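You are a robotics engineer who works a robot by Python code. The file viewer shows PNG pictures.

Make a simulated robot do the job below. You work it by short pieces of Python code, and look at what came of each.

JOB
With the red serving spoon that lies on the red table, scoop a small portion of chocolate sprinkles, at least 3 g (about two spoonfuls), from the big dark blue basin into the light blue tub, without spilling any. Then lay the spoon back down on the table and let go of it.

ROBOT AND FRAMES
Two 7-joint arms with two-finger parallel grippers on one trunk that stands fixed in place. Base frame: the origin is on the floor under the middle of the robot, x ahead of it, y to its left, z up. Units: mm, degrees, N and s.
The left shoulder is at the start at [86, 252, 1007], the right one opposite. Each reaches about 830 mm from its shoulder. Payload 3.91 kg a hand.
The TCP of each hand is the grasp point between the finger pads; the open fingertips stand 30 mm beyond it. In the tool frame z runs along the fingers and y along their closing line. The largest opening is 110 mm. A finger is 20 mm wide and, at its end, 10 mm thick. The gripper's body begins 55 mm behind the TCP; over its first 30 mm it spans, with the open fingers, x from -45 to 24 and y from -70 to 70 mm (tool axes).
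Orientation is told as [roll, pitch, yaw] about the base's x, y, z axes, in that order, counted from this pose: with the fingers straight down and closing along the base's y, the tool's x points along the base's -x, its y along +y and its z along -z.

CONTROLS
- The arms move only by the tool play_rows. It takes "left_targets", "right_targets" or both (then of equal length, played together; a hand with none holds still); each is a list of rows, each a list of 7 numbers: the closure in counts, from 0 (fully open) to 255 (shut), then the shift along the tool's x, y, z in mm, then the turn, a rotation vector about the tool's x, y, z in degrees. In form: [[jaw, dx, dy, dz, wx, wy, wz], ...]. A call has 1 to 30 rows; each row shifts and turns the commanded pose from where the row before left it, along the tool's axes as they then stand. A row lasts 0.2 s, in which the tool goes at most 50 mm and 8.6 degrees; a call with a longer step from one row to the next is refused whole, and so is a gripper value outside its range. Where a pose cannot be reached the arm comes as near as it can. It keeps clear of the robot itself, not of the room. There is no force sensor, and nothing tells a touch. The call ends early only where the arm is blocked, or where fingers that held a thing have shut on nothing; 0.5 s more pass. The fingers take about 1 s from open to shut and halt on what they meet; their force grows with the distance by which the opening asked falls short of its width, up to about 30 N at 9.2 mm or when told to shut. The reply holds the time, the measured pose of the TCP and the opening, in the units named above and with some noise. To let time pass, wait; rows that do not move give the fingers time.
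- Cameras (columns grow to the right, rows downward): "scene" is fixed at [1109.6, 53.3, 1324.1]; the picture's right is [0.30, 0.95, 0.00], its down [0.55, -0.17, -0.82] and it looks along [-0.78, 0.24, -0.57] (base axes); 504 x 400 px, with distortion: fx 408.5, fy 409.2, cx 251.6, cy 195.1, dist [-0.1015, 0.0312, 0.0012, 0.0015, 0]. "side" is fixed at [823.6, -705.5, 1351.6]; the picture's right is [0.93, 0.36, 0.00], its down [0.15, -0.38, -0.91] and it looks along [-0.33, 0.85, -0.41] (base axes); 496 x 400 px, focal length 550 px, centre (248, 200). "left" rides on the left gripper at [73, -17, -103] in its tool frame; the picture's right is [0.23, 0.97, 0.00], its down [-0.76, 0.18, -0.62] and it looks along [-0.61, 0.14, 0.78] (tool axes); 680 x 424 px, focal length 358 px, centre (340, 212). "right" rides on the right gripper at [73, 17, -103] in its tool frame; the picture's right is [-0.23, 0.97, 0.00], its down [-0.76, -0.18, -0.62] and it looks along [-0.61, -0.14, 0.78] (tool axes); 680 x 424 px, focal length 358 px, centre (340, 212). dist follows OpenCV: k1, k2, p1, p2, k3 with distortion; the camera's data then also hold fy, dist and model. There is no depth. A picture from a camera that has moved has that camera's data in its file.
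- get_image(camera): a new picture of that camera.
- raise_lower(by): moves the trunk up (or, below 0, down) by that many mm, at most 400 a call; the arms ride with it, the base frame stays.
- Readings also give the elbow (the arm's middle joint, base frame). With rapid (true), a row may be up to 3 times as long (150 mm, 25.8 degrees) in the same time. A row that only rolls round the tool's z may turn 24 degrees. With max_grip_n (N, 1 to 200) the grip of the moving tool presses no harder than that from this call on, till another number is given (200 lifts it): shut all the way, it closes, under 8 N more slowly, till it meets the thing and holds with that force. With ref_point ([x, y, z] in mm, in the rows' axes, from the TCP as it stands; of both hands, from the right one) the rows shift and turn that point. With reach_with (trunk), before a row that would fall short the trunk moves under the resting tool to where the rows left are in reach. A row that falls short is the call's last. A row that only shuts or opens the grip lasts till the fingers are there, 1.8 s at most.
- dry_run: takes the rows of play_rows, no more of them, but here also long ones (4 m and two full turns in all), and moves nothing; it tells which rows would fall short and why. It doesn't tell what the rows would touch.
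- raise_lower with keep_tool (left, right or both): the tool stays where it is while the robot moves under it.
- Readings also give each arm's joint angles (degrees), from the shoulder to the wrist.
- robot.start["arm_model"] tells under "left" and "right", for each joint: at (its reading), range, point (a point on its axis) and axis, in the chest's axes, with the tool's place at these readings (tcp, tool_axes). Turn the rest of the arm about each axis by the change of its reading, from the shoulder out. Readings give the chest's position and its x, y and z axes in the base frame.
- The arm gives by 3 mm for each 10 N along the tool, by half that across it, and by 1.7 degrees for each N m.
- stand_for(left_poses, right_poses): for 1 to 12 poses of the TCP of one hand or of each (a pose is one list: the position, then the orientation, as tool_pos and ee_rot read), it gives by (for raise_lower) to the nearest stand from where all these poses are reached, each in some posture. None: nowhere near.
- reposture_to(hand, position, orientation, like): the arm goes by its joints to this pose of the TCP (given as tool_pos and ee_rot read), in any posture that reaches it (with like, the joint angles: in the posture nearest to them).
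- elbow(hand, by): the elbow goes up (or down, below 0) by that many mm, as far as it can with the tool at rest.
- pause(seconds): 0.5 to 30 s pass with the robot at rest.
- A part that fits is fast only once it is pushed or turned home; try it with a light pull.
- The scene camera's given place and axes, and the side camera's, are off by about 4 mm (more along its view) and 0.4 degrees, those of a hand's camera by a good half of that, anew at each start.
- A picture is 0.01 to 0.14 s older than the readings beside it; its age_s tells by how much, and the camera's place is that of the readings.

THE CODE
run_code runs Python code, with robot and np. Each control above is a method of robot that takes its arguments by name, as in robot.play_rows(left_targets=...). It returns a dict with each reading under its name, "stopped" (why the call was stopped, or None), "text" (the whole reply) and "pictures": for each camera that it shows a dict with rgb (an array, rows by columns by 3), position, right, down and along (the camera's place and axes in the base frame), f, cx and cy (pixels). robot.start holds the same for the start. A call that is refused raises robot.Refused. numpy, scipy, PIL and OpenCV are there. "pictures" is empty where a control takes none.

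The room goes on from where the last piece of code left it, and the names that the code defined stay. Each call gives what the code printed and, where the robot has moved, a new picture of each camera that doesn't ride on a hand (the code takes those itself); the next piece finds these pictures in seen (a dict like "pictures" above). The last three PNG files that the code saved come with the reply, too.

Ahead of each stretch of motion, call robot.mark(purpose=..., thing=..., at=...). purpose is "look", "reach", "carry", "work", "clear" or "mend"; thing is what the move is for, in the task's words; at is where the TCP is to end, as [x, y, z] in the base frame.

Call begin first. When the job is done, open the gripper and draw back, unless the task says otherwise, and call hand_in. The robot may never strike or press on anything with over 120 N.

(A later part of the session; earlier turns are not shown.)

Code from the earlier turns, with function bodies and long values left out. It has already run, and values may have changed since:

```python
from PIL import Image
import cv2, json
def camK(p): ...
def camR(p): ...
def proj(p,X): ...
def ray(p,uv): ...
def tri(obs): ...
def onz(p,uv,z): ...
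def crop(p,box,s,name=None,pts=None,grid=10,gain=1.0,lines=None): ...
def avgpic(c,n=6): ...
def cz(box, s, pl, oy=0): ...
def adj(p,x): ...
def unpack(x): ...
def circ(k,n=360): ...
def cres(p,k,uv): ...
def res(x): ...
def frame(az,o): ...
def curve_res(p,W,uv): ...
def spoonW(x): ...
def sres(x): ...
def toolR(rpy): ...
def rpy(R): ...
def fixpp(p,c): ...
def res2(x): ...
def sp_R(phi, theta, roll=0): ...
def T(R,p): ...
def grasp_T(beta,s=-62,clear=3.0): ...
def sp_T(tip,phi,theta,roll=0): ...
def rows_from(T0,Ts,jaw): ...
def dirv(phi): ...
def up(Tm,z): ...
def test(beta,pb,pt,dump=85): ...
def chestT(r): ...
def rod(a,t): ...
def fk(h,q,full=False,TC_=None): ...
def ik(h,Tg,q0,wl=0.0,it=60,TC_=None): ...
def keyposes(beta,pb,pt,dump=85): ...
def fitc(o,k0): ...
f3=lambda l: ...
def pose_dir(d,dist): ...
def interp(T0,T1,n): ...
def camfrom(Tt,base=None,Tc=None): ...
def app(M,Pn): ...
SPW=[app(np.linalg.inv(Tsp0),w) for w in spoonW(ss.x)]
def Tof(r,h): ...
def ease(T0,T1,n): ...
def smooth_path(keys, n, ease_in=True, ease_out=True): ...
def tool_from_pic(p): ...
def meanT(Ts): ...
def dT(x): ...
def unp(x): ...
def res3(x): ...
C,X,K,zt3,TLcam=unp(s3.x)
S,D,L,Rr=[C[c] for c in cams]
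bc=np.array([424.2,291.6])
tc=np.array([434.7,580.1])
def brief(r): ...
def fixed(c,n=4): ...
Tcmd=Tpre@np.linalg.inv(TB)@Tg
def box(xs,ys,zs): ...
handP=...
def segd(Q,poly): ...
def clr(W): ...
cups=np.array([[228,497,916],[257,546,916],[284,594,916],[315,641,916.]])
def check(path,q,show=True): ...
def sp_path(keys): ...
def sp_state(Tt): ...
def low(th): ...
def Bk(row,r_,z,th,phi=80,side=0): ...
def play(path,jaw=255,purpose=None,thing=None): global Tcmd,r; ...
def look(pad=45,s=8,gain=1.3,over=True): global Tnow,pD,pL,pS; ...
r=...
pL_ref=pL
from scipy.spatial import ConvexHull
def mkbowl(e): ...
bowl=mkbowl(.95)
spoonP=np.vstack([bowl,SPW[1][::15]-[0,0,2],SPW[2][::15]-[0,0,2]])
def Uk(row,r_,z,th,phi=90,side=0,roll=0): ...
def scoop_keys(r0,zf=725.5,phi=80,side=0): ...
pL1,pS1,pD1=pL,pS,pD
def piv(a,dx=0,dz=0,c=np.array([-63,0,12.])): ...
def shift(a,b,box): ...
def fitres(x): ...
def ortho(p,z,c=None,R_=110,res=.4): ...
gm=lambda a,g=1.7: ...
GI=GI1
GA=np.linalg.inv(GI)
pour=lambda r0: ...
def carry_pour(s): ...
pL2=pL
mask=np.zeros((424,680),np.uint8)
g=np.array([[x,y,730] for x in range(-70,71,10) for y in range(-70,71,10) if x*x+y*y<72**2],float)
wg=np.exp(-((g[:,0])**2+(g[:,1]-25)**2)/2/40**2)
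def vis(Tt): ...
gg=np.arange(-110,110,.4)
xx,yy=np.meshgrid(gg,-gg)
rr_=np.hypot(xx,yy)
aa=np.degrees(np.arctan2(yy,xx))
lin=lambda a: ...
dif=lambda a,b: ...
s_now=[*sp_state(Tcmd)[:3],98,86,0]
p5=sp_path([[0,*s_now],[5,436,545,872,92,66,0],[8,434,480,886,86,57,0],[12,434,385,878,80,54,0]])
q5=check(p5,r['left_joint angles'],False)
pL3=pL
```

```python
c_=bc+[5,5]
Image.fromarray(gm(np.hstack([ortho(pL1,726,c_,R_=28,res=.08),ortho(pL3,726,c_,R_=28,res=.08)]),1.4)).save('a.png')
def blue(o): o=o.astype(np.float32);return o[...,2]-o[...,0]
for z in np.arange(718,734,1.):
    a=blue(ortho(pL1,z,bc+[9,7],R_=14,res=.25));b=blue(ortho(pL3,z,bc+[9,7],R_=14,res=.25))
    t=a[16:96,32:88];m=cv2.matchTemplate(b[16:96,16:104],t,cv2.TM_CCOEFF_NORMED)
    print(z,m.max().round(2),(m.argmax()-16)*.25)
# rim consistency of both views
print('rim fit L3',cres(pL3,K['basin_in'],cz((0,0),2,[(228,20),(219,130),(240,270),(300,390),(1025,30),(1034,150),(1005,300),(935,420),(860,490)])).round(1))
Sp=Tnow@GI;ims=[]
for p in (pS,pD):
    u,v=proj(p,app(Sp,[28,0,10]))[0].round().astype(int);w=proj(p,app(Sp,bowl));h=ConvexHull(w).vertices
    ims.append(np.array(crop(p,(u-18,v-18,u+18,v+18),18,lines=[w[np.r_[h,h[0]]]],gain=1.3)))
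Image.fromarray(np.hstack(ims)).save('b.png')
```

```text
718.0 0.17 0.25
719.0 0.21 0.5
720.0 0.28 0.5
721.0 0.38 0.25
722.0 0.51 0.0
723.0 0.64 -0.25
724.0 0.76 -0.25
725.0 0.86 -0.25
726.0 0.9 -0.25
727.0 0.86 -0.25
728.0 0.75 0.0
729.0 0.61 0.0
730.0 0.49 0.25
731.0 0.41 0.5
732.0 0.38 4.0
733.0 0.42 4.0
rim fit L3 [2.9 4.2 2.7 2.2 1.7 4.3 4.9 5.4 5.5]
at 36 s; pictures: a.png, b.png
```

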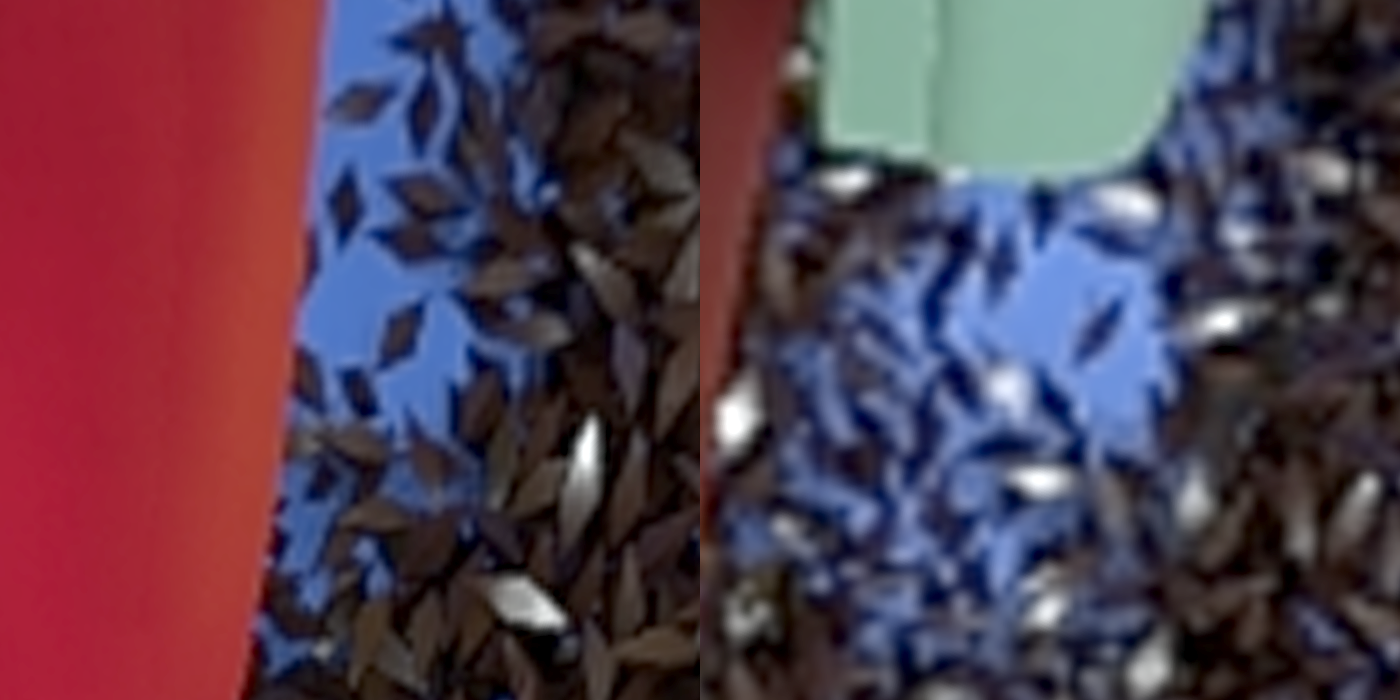

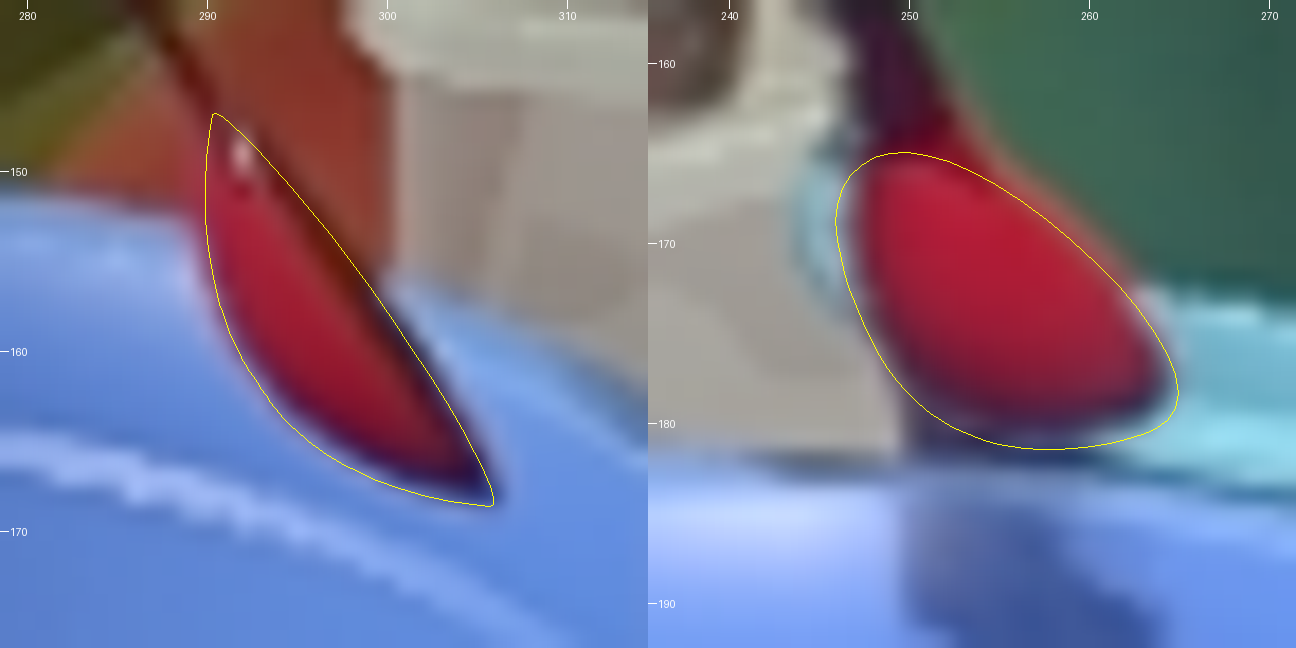

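```python
def scoop_keys2(r0,zf=728,phi=76,side=-30):
    ks=[(0,-18,750,53),(2,-10,zf+4,51),(4,8,zf+.5+low(46),46),(7,36,zf+low(39),39),(10,60,zf+low(31),31),(13,72,zf+low(20),20),(16,80,750,11),(19,82,780,4),(23,78,830,-1)]
    return [Bk(r0+a,b,c,d,phi,side) for a,b,c,d in ks]
p6=sp_path([[0,*sp_state(Tcmd)],[4,445,300,812,77,54,0]]+scoop_keys2(7))
q6=check(p6,r['left_joint angles']);print(np.abs(rows_from(Tcmd,p6,255)).max(0))
```

```text
0 tip [435. 374. 871.] th 54 spoon [ 63.4 104.  870.8] hand [143. 178. 945.] q [ 138.   75. -105.  113.  119.  -80.  115.] 0.0 elb 1140.0 cups 227
1 tip [439. 350. 854.] th 54 spoon [ 81.5 124.3 853.8] hand [143. 178. 928.] q [ 136.   72. -106.  115.  117.  -76.  117.] 0.0 elb 1140.0 cups 224
2 tip [442. 321. 833.] th 54 spoon [ 93.5 151.4 832.3] hand [114. 181. 907.] q [ 134.   69. -108.  116.  116.  -71.  119.] 0.0 elb 1139.0 cups 220
3 tip [445. 300. 812.] th 54 spoon [ 88.5 174.4 811.6] hand [ 85. 186. 886.] q [ 131.   65. -109.  116.  114.  -67.  121.] 0.0 elb 1136.0 cups 216
4 tip [447. 285. 790.] th 54 spoon [ 69.4 193.  790. ] hand [ 61. 190. 864.] q [ 129.   63. -110.  116.  111.  -63.  122.] 0.0 elb 1131.0 cups 211
5 tip [448. 272. 767.] th 53 spoon [ 42.9 211.7 767. ] hand [ 41. 193. 841.] q [ 127.   60. -111.  115.  109.  -60.  123.] 0.0 elb 1125.0 cups 206
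6 tip [449. 267. 750.] th 53 spoon [ 25.1 222.7 749.6] hand [ 30. 192. 823.] q [ 125.   58. -112.  115.  107.  -58.  124.] 0.0 elb 1119.0 cups 202
7 tip [450. 269. 739.] th 52 spoon [ 16.5 225.1 738.1] hand [ 26. 188. 811.] q [ 124.   58. -113.  114.  105.  -57.  124.] 0.0 elb 1116.0 cups 199
8 tip [451. 275. 732.] th 51 spoon [ 12.2 223.4 731.6] hand [ 26. 184. 803.] q [ 123.   57. -114.  114.  104.  -56.  124.] 0.0 elb 1115.0 cups 197
9 tip [453. 282. 730.] th 49 spoon [ 10.2 216.6 729.5] hand [ 29. 183. 799.] q [ 124.   57. -115.  114.  101.  -57.  126.] 0.0 elb 1116.0 cups 199
10 tip [455. 292. 729.] th 46 spoon [  9.2 207.5 728.5] hand [ 32. 182. 795.] q [ 125.   56. -116.  114.   99.  -58.  128.] 0.0 elb 1118.0 cups 201
11 tip [458. 301. 729.] th 44 spoon [ 12.3 198.7 728.3] hand [ 36. 179. 792.] q [ 125.   56. -116.  114.   97.  -59.  130.] 0.0 elb 1120.0 cups 203
12 tip [460. 310. 729.] th 41 spoon [ 16.  189.8 728.2] hand [ 40. 176. 790.] q [ 126.   55. -117.  114.   95.  -60.  131.] 0.0 elb 1121.0 cups 205
13 tip [462. 319. 730.] th 39 spoon [ 19.2 181.3 728. ] hand [ 43. 173. 787.] q [ 126.   55. -118.  114.   93.  -61.  132.] 0.0 elb 1123.0 cups 206
14 tip [464. 328. 730.] th 37 spoon [ 19.7 173.  727.9] hand [ 45. 170. 784.] q [ 126.   54. -119.  115.   91.  -62.  134.] 0.0 elb 1124.0 cups 208
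15 tip [466. 336. 731.] th 34 spoon [ 20.8 165.1 727.9] hand [ 43. 168. 781.] q [ 127.   54. -120.  115.   88.  -63.  136.] 0.0 elb 1125.0 cups 210
16 tip [468. 343. 731.] th 31 spoon [ 20.4 158.8 728. ] hand [ 40. 168. 778.] q [ 127.   52. -121.  115.   86.  -64.  138.] 0.0 elb 1127.0 cups 213
17 tip [469. 347. 732.] th 28 spoon [ 17.2 154.3 727.8] hand [ 36. 171. 774.] q [ 127.   50. -122.  115.   83.  -65.  141.] 0.0 elb 1128.0 cups 217
18 tip [470. 351. 733.] th 24 spoon [ 13.1 150.5 727.7] hand [ 32. 175. 768.] q [ 127.   48. -123.  116.   80.  -67.  145.] 0.0 elb 1128.0 cups 220
19 tip [471. 354. 735.] th 20 spoon [  9.7 147.2 728. ] hand [ 29. 179. 763.] q [ 127.   46. -124.  116.   77.  -69.  148.] 0.0 elb 1128.0 cups 224
20 tip [472. 357. 738.] th 17 spoon [  8.1 143.6 730.1] hand [ 20. 183. 760.] q [ 127.   44. -125.  116.   76.  -71.  151.] 0.0 elb 1129.0 cups 227
21 tip [472. 360. 744.] th 14 spoon [  7.7 139.9 734.3] hand [ 13. 186. 760.] q [ 127.   42. -125.  116.   74.  -73.  153.] 0.0 elb 1130.0 cups 231
22 tip [473. 362. 750.] th 11 spoon [  7.5 137.1 739.6] hand [  9. 190. 761.] q [ 127.   40. -126.  116.   73.  -75.  155.] 0.0 elb 1132.0 cups 236
23 tip [473. 363. 758.] th 8 spoon [  7.8 134.6 746.8] hand [  9. 195. 764.] q [ 128.   39. -126.  116.   73.  -78.  157.] 0.0 elb 1134.0 cups 240
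24 tip [473. 364. 769.] th 6 spoon [  9.1 131.1 756.4] hand [ 12. 199. 770.] q [ 128.   37. -127.  117.   73.  -80.  158.] 0.0 elb 1138.0 cups 246
25 tip [473. 364. 780.] th 4 spoon [ 11.1 125.3 766.7] hand [ 15. 200. 777.] q [ 129.   36. -127.  117.   73.  -82.  159.] 0.0 elb 1142.0 cups 251
26 tip [473. 363. 794.] th 2 spoon [ 13.8 119.9 779.9] hand [ 21. 198. 788.] q [ 130.   36. -126.  118.   74.  -84.  160.] 0.0 elb 1149.0 cups 257
27 tip [473. 362. 811.] th 1 spoon [ 16.9 116.  795.6] hand [ 31. 197. 801.] q [ 132.   35. -126.  118.   75.  -86.  161.] 0.0 elb 1157.0 cups 263
28 tip [472. 361. 824.] th -1 spoon [ 19.5 114.8 807.5] hand [ 39. 197. 813.] q [ 133.   34. -125.  119.   77.  -88.  161.] 0.0 elb 1163.0 cups 268
29 tip [472. 360. 830.] th -1 spoon [ 20.6 114.8 811.8] hand [ 43. 197. 817.] q [ 133.   34. -125.  119.   77.  -88.  161.] 0.0 elb 1166.0 cups 270
[255.          15.10652592   8.15553518  31.11974531   0.4340879    3.87673755   0.9041106 ]
at 36 s; pictures: none, as the robot has not moved
```

```python
def scoop_keys2(r0,zf=728,phi=70,side=-25):
    ks=[(0,-14,750,53),(2,-5,zf+4,51),(4,13,zf+.5+low(46),46),(7,39,zf+low(39),39),(10,63,zf+low(31),31),(13,77,zf+low(21),21),(16,87,750,12),(19,89,780,4),(23,84,830,-1)]
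    return [Bk(r0+a,b,c,d,phi,side) for a,b,c,d in ks]
p6=sp_path([[0,*sp_state(Tcmd)],[4,441,302,812,73,54,0]]+scoop_keys2(7))
cs=np.min([clr(app(t@GI,spoonP)) for t in p6],0);ch=np.min([clr(app(t,handP)) for t in p6],0);print(cs,ch)
if cs[0]>11 and ch[0]>13:
    play(p6,purpose='work',thing='scoop a second spoonful of chocolate sprinkles from the big dark blue basin')
    look(pad=30,s=12,over=True)
    crop(pL,(280,180,400,290),8,'c.png',gain=1.6,lines=[proj(pL,app(Tnow@GI,SPW[0]))])
```

```text
[ 12.99996479 103.71273321 727.70040918] [  7.26693086 164.98844913 761.54210776]
at 36 s; pictures: none, as the robot has not moved
```

```python
def scoop_keys2(r0,zf=728,phi=70,side=-25):
    ks=[(0,-14,750,53),(2,-5,zf+4,51),(4,13,zf+.5+low(46),46),(7,39,zf+low(39),39),(10,63,zf+low(31),31),(13,77,zf+low(22),22),(16,87,753,15),(19,89,786,6),(23,84,832,-1)]
    return [Bk(r0+a,b,c,d,phi,side) for a,b,c,d in ks]
p6=sp_path([[0,*sp_state(Tcmd)],[4,441,302,812,73,54,0]]+scoop_keys2(7))
cs=np.min([clr(app(t@GI,spoonP)) for t in p6],0);ch=np.min([clr(app(t,handP)) for t in p6],0);print(cs,ch)
if cs[0]>11 and ch[0]>13:
    play(p6,purpose='work',thing='scoop a second spoonful of chocolate sprinkles from the big dark blue basin')
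    look(pad=30,s=12,over=True)
    crop(pL,(280,180,400,290),8,'c.png',gain=1.6,lines=[proj(pL,app(Tnow@GI,SPW[0]))])
```

```text
[ 13.59647274 103.71273321 727.67712528] [ 23.06332852 164.98844913 765.18541916]
{'stopped': None, 'time_s': 42.6, 'left_tool_pos': [435.2, 252.6, 852.9], 'left_ee_rot': [-0.1, -29.2, 70.3], 'left_opening': 12.1, 'left_joint angles': [128.0, 39.2, -118.6, 122.8, 70.7, -93.4, 155.7], 'left_elbow': [342.9, 440.6, 1142.4], "left joints allow a turn about the tool's z of": [330.0, -20.0], 'chest position': [51.5, 0.2, 1121.9]}
cmd [436.4 253.4 851. ] [ -0.2 -29.4  70.4]
spoon [476.  361.6 833.4  70.   -0.8   0.1]
at 43 s; pictures: scene, side, a.png, b.png, c.png
```

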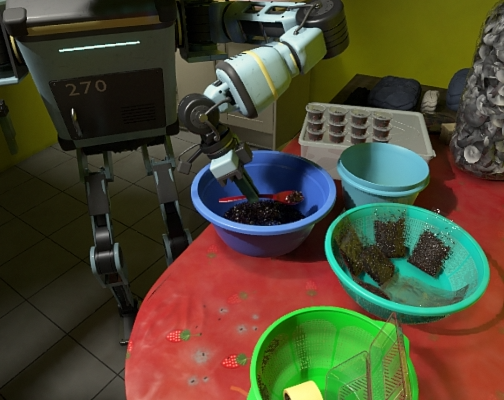

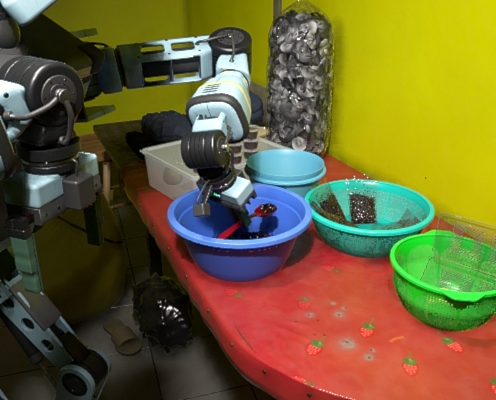

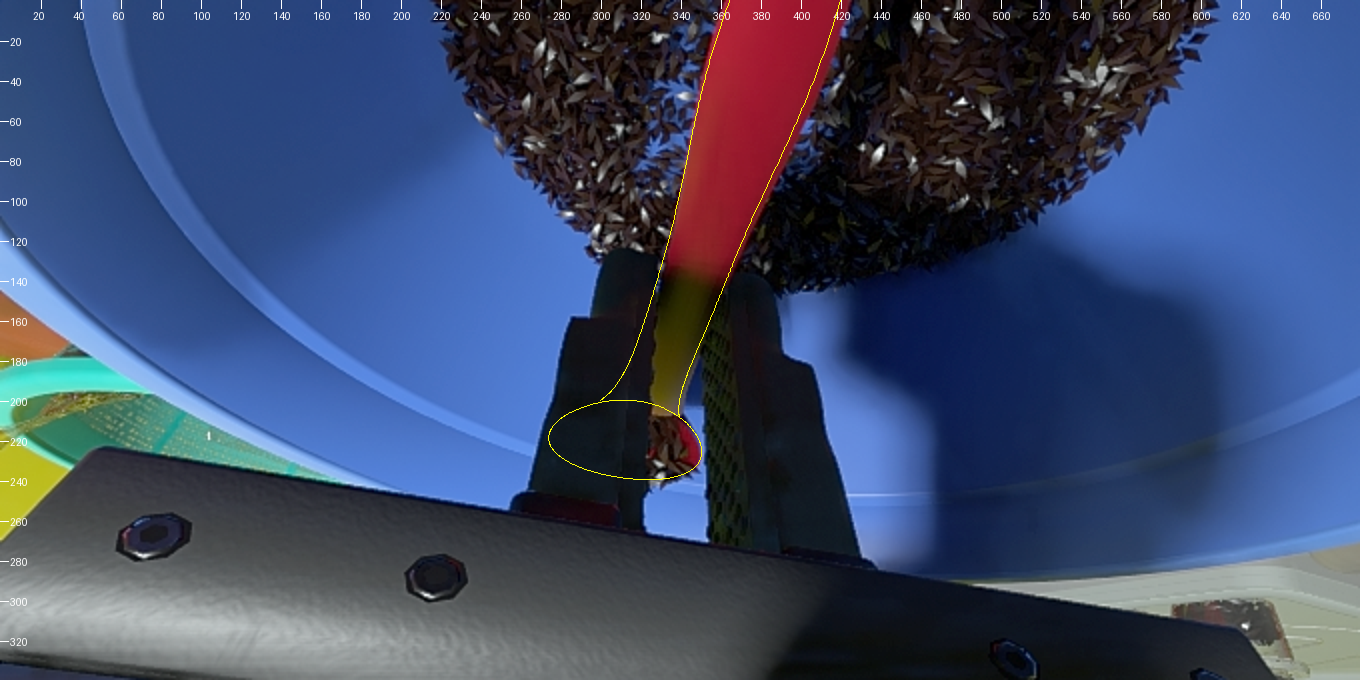

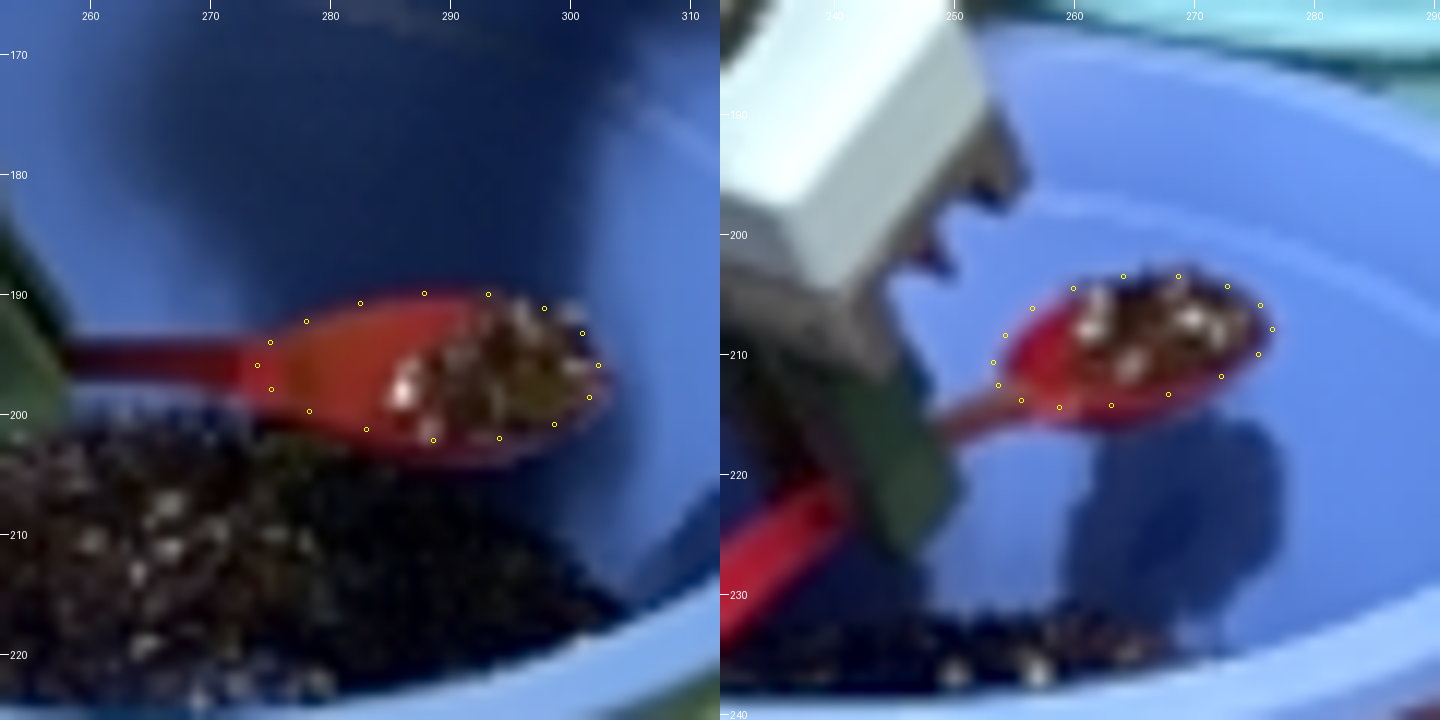

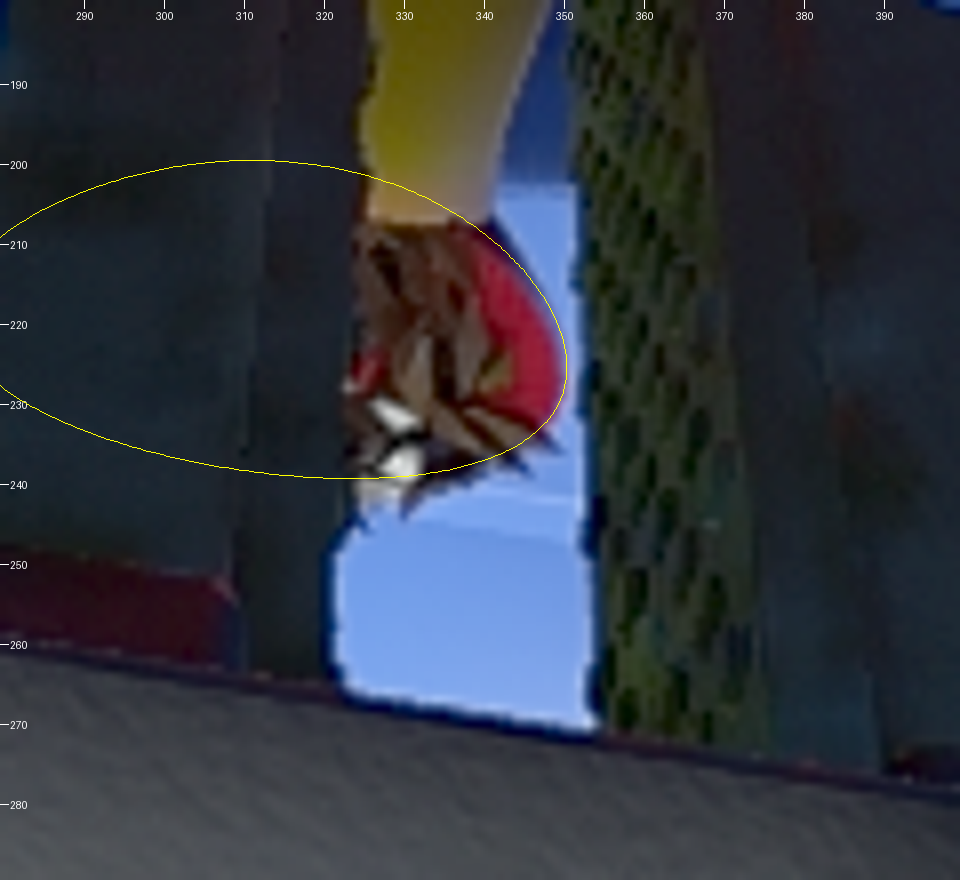

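```python
pL4,pS4,pD4=pL,pS,pD
s_now=sp_state(Tcmd)
def carry_pour(s):
    return sp_path([[0,*s],[5,s[0]*.7+439*.3,388,888,s[3]*.65+80*.35,-3,0],[10,s[0]*.25+438*.75,487,897,84,-3,0],Uk(15,18,893,-2,93)]+pour(15))
p7=carry_pour(s_now)
print(check(p7,r['left_joint angles'],False).round(),np.min([clr(app(t@GI,spoonP)) for t in p7],0),np.min([clr(app(t,handP)) for t in p7],0),np.abs(rows_from(Tcmd,p7,255)).max(0))
play(p7,purpose='work',thing='pour the second spoonful of chocolate sprinkles into the light blue tub')
look(over=False)
for th,dx,dy,ro in [(45,-30,0,12),(50,-30,0,15),(45,-25,10,15),(45,-35,-10,15),(40,-25,0,15),(40,-25,0,20),(45,-20,0,20)]:
    Tt=sp_T([tc[0]+dx,tc[1]+dy,875],95,th,ro)@GA;print(th,dx,dy,ro,round(vis(Tt),2),Tt[:3,3].round(),rpy(Tt[:3,:3]).round())
```

```text
[ 124.   77. -121.   53.  160.  -95.   63.] [ 27.46221493  25.148092   789.905188  ] [ 35.02291104  24.01635344 824.32815632] [255.          21.59176944   3.98425685  13.42183883   1.26071702   7.68424513   2.06925958]
{'stopped': None, 'time_s': 49.2, 'left_tool_pos': [435.2, 575.1, 907.9], 'left_ee_rot': [0.8, 57.4, 98.8], 'left_opening': 12.1, 'left_joint angles': [119.4, 77.4, -115.4, 52.1, 158.6, -95.6, 63.5], 'left_elbow': [170.1, 572.8, 1101.0], "left joints allow a turn about the tool's z of": [240.0, -110.0], 'chest position': [51.1, -0.6, 1122.6]}
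cmd [435.  575.  906.6] [ 0.5 57.6 98.6]
spoon [437.1 562.3 791.1  99.7  85.9   1.8]
45 -30 0 12 0.73 [414. 514. 971.] [ 9. 17. 89.]
50 -30 0 15 0.74 [415. 522. 977.] [10. 22. 88.]
45 -25 10 15 0.75 [421. 524. 971.] [11. 17. 88.]
45 -35 -10 15 0.8 [411. 504. 971.] [11. 17. 88.]
40 -25 0 15 0.76 [421. 506. 965.] [12. 12. 88.]
40 -25 0 20 0.84 [423. 505. 964.] [16. 13. 86.]
45 -20 0 20 0.75 [427. 513. 971.] [15. 18. 86.]
at 49 s; pictures: scene, side, a.png, b.png
```

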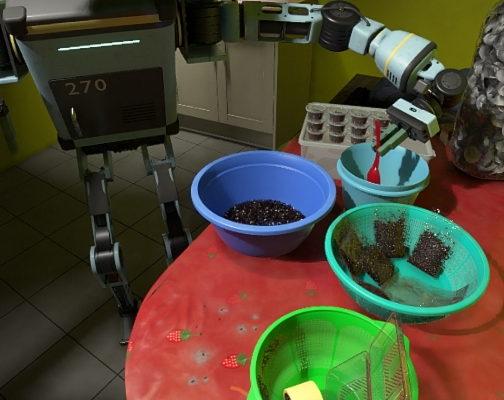

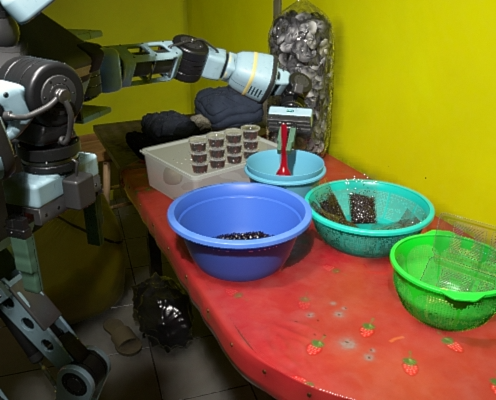

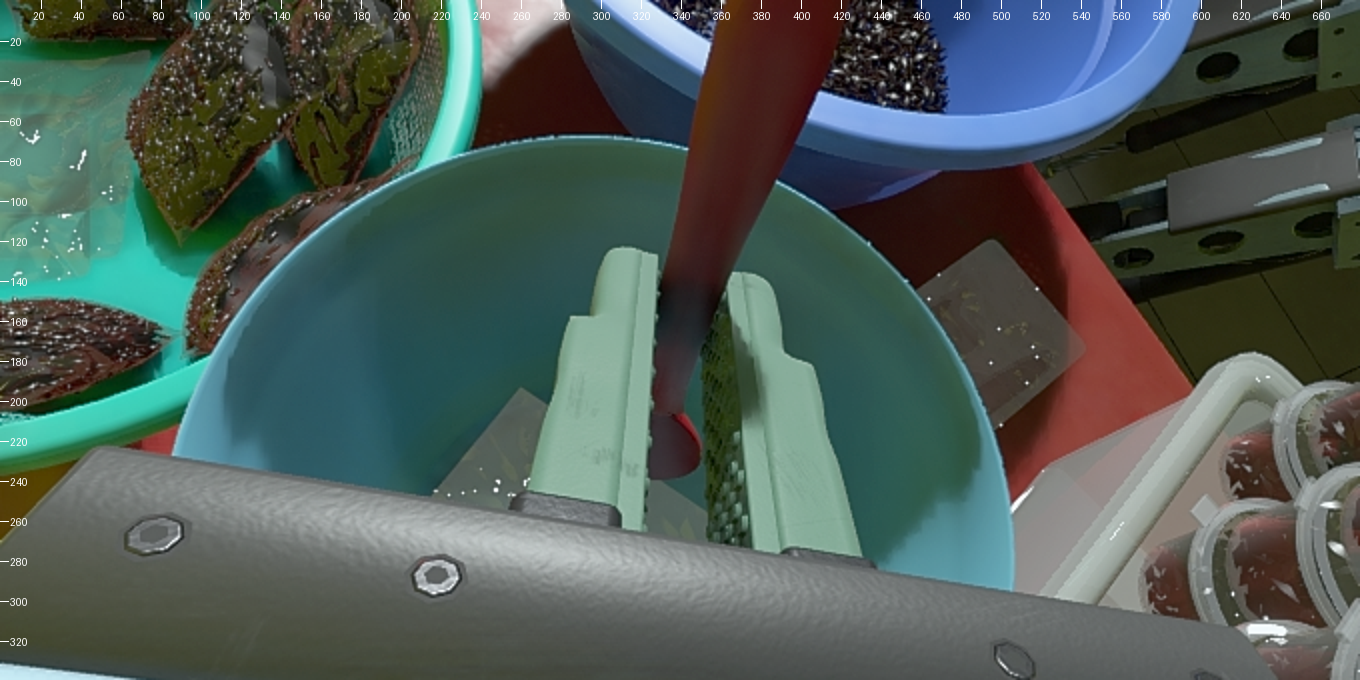

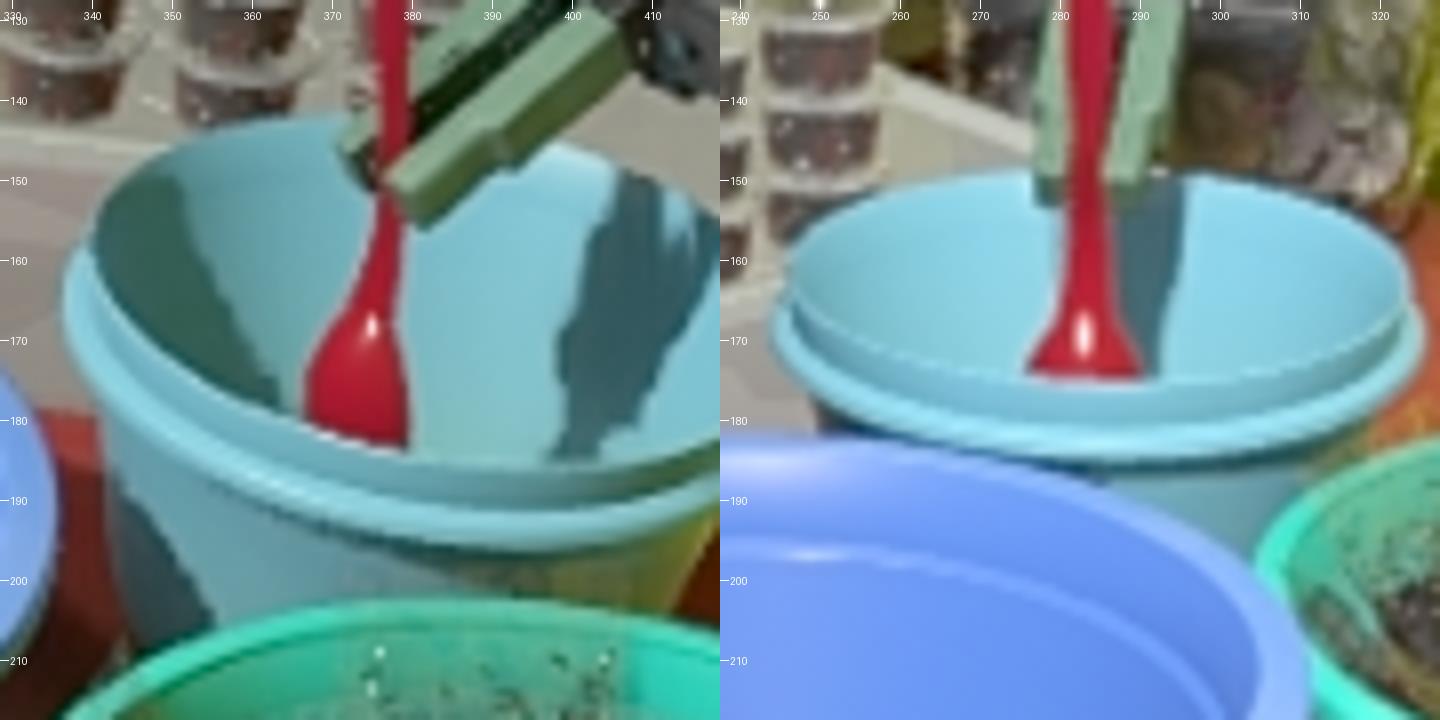

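```python
s_now=[*sp_state(Tcmd)[:3],98,86,0]
p8=sp_path([[0,*s_now],[9,tc[0]-33,tc[1]+8,875,93,38,16]])
print(vis(p8[-1]),check(p8,r['left_joint angles'],False).round(),np.min([clr(app(t@GI,spoonP)) for t in p8],0),np.abs(rows_from(Tcmd,p8,255)).max(0))
dc=min(np.linalg.norm(np.vstack([app(t@GI,spoonP),app(t,handP)])[:,None]-cups,axis=2).min() for t in p8);print('cups',dc)
if dc>60:
    play(p8,purpose='carry',thing='red serving spoon out of the light blue tub')
    look(over=False);pL5=pL
    Image.fromarray(gm(ortho(pL,727,tc,R_=90,res=.18),1.4)).save('c.png')
```

```text
0.8698003609232234 [ 143.   80. -112.   93.  106. -103.   98.] [ 97.0829314   56.14449684 792.80307302] [255.          15.22560132   4.41624488   0.60747005   3.27571135   7.96378353   1.16075952]
cups 49.85109306478609
at 49 s; pictures: none, as the robot has not moved
```

```python
cupd=lambda t:np.linalg.norm(np.vstack([app(t@GI,spoonP),app(t,handP)])[:,None]-cups,axis=2).min()
print(cupd(Tcmd),[round(cupd(t)) for t in p8])
Tlook=p8[-1]
p8=sp_path([[0,*s_now],[4,434,574,830,94,66,3],[9,tc[0]-33,tc[1]+8,875,93,38,16]])
ds=[cupd(t) for t in p8];print(np.round(ds),np.linalg.norm(np.array(rows_from(Tcmd,p8,255))[:,4:],axis=1).max())
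if min(ds)>=cupd(Tcmd)-.5:
    play(p8,purpose='carry',thing='red serving spoon out of the light blue tub')
    look(over=False);pL5=pL
    Image.fromarray(gm(ortho(pL,727,tc,R_=90,res=.18),1.4)).save('c.png')
```

```text
47.632647921294605 [50, 57, 69, 86, 105, 112, 104, 98, 96]
[ 52.  63.  78.  93. 107. 120. 108.  99.  96.] 8.174416171282004
{'stopped': None, 'time_s': 51.5, 'left_tool_pos': [411.8, 509.6, 963.6], 'left_ee_rot': [12.6, 10.4, 85.6], 'left_opening': 12.1, 'left_joint angles': [139.1, 80.6, -108.2, 93.2, 105.5, -103.0, 98.2], 'left_elbow': [147.4, 577.6, 1134.6], "left joints allow a turn about the tool's z of": [270.0, -70.0], 'chest position': [51.1, -0.6, 1122.6]}
cmd [411.2 510.1 962.1] [12.8 10.4 85.7]
spoon [401.8 588.3 876.4  92.9  38.   15.8]
at 51 s; pictures: scene, side, a.png, b.png, c.png
```

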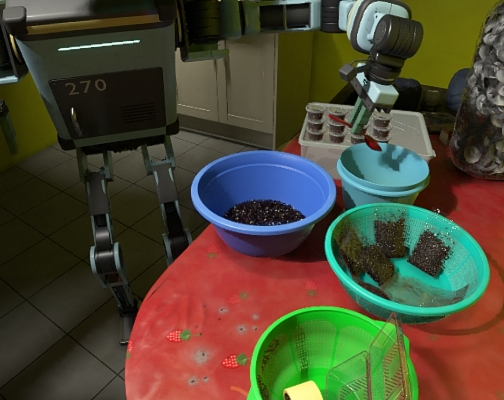

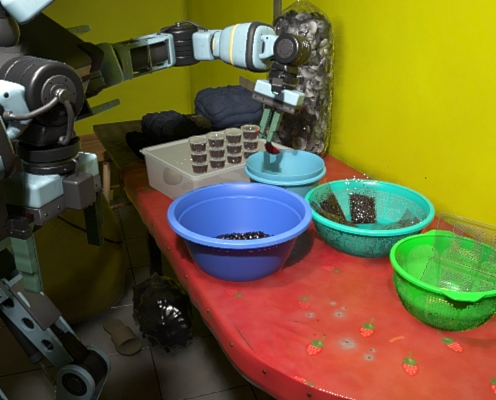

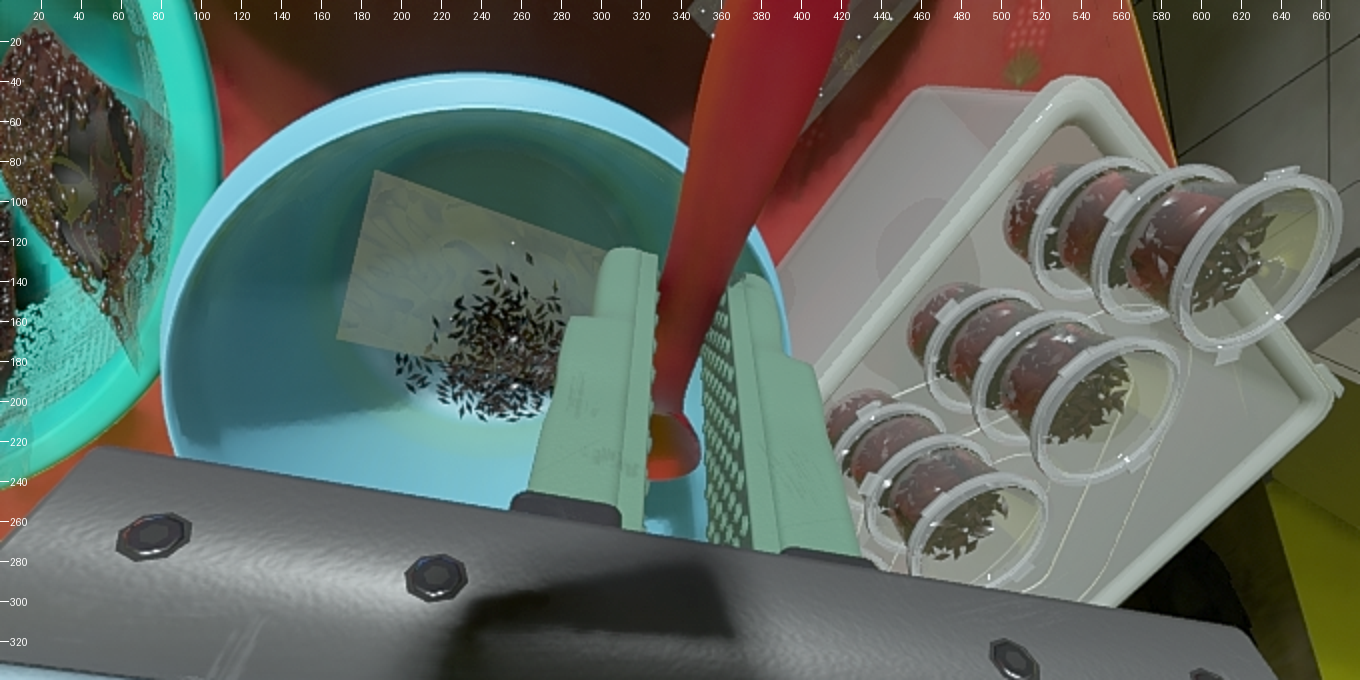

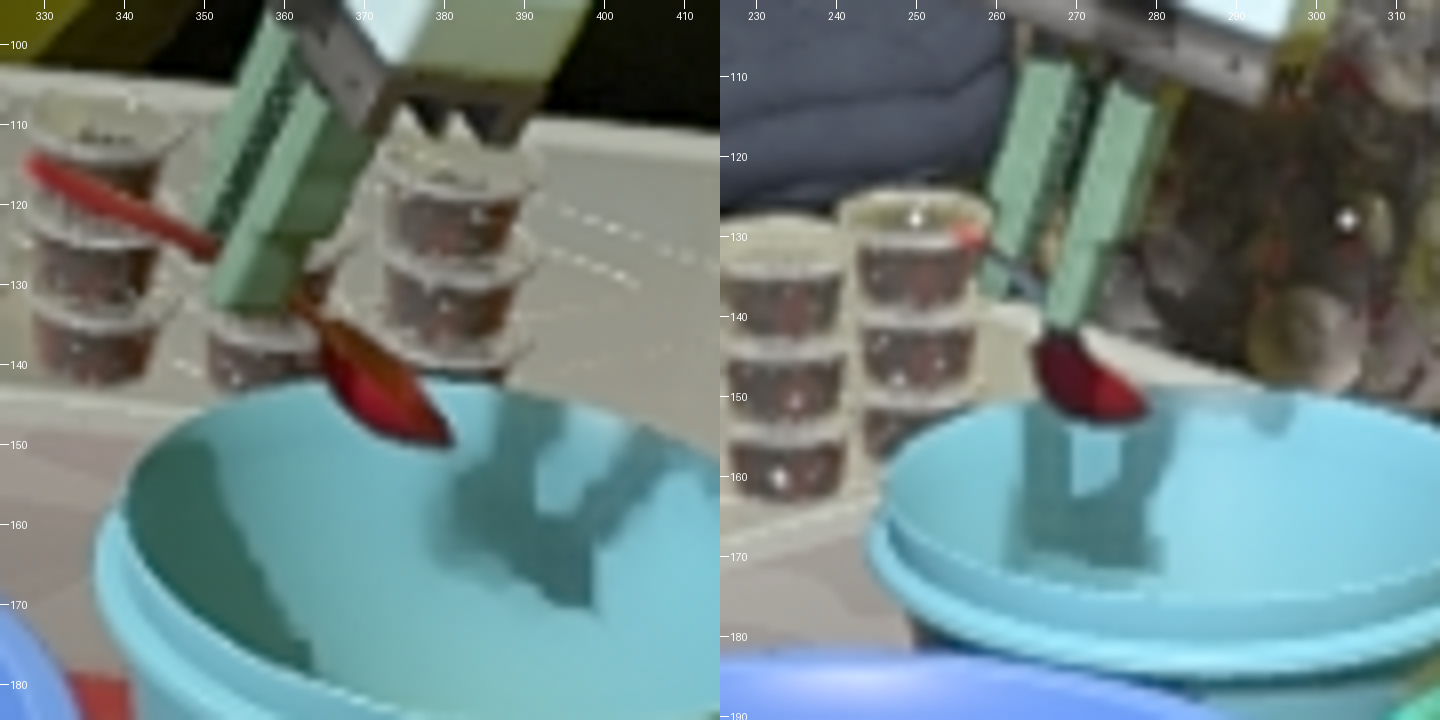

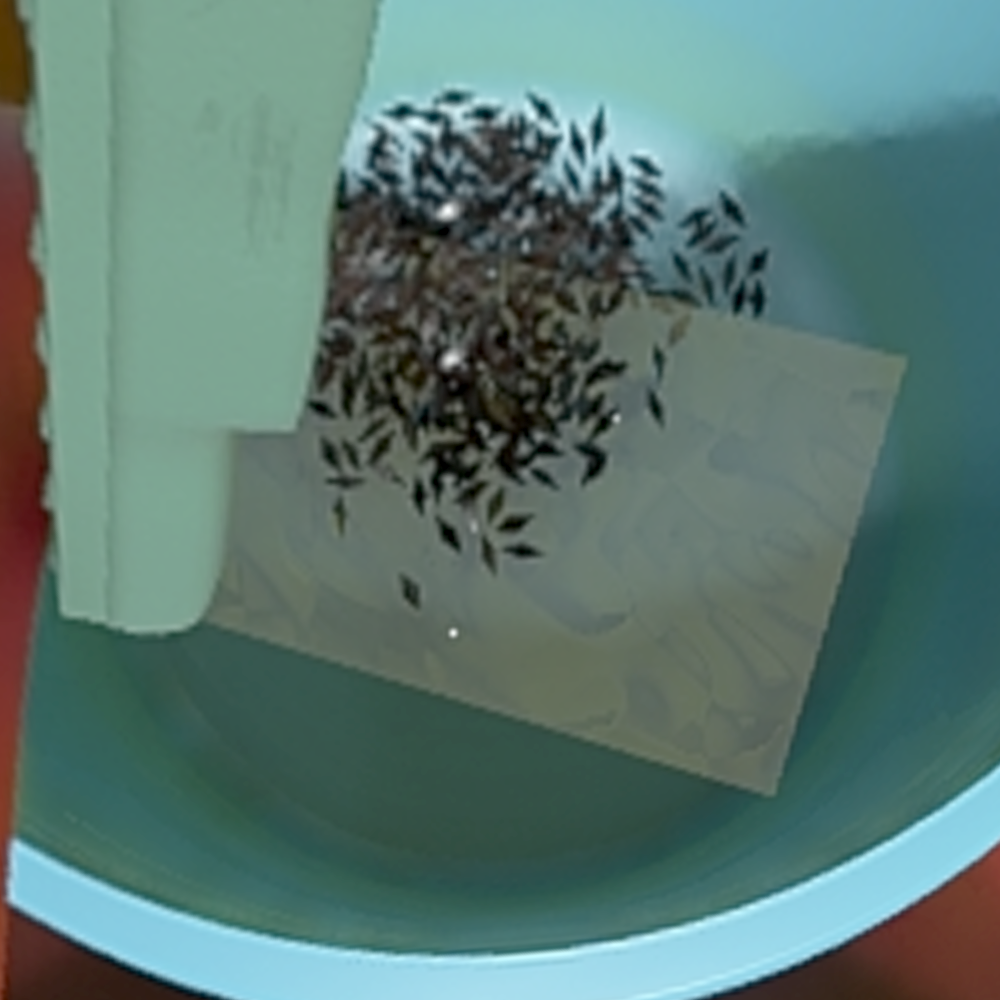

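```python
pq=camfrom(Tnow,avgpic('left',12))
crop(pq,(188,118,292,218),12,'a.png',gain=1.5)
o_=ortho(pq,727,tc,R_=90,res=.18).astype(float)
for gam in (1.0,2.2):
    gch=(o_[...,1]/255)**gam
    reg=np.zeros(gch.shape,np.uint8);cv2.fillPoly(reg,[np.array([(365,120),(440,75),(620,85),(790,230),(780,330),(690,350),(680,440),(560,580),(420,620),(320,540),(305,420),(335,230)],np.int32)],1)
    bright=cv2.morphologyEx(gch.astype(np.float32),cv2.MORPH_CLOSE,cv2.getStructuringElement(cv2.MORPH_ELLIPSE,(71,71)))
    bg=cv2.GaussianBlur(np.maximum(bright,np.median(gch[540:600,560:620])).astype(np.float32),(0,0),12)
    cov_=np.clip((1-gch/bg)/(1-(35/255)**gam/bg),0,1)
    single=[cov_[y-24:y+24,x-18:x+18].sum()*.18**2 for x,y in [(411,592),(450,535),(657,408)]]
    cs_=np.clip(cv2.GaussianBlur(cov_,(0,0),22),0,.95)
    print(gam,'covered mm2',(cov_*reg).sum()*.18**2,'single',np.round(single,1),'N no overlap',(cov_*reg).sum()*.18**2/np.mean(single),'N with overlap',(-np.log(1-cs_)*reg).sum()*.18**2/np.mean(single))
# load volumes: plane from the front rim to where the heap ends on the bowl's floor
gx,gy=np.meshgrid(np.arange(0,57,.5),np.arange(-23,23,.5))
u=np.clip((gx-26.17)/29.9,-1,1);hwid=22.3*np.sqrt(1-u*u)*(1+.18*u)
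f2=np.where(gx>30,((gx-30)/25)**2,((gx-30)/31)**2)+(gy/21.5)**2
zin=14.6-12.6*np.clip(1-f2,0,1)
for nm,xe,zf_ in [('first',15,17),('second',23,15.5)]:
    ze=14.6-12.6*(1-((xe-30)/31)**2);top=ze+(zf_-ze)*(gx-xe)/(52-xe)
    print(nm,(np.clip(top-zin,0,99)*(f2<1)).sum()*.25/1000,'mL')
print('level full',((14.6-zin)*(f2<1)).sum()*.25/1000)
```

```text
1.0 covered mm2 3305.3451773211277 single [23.1 25.1 20.3] N no overlap 144.7860679771699 N with overlap 253.89226663734863
2.2 covered mm2 3683.286273941214 single [27.7 29.4 24.4] N no overlap 135.50324464854282 N with overlap 256.2838840126726
first 5.551191102675233 mL
second 2.506822926387075 mL
level full 11.913558604405802
at 51 s; pictures: a.png
```

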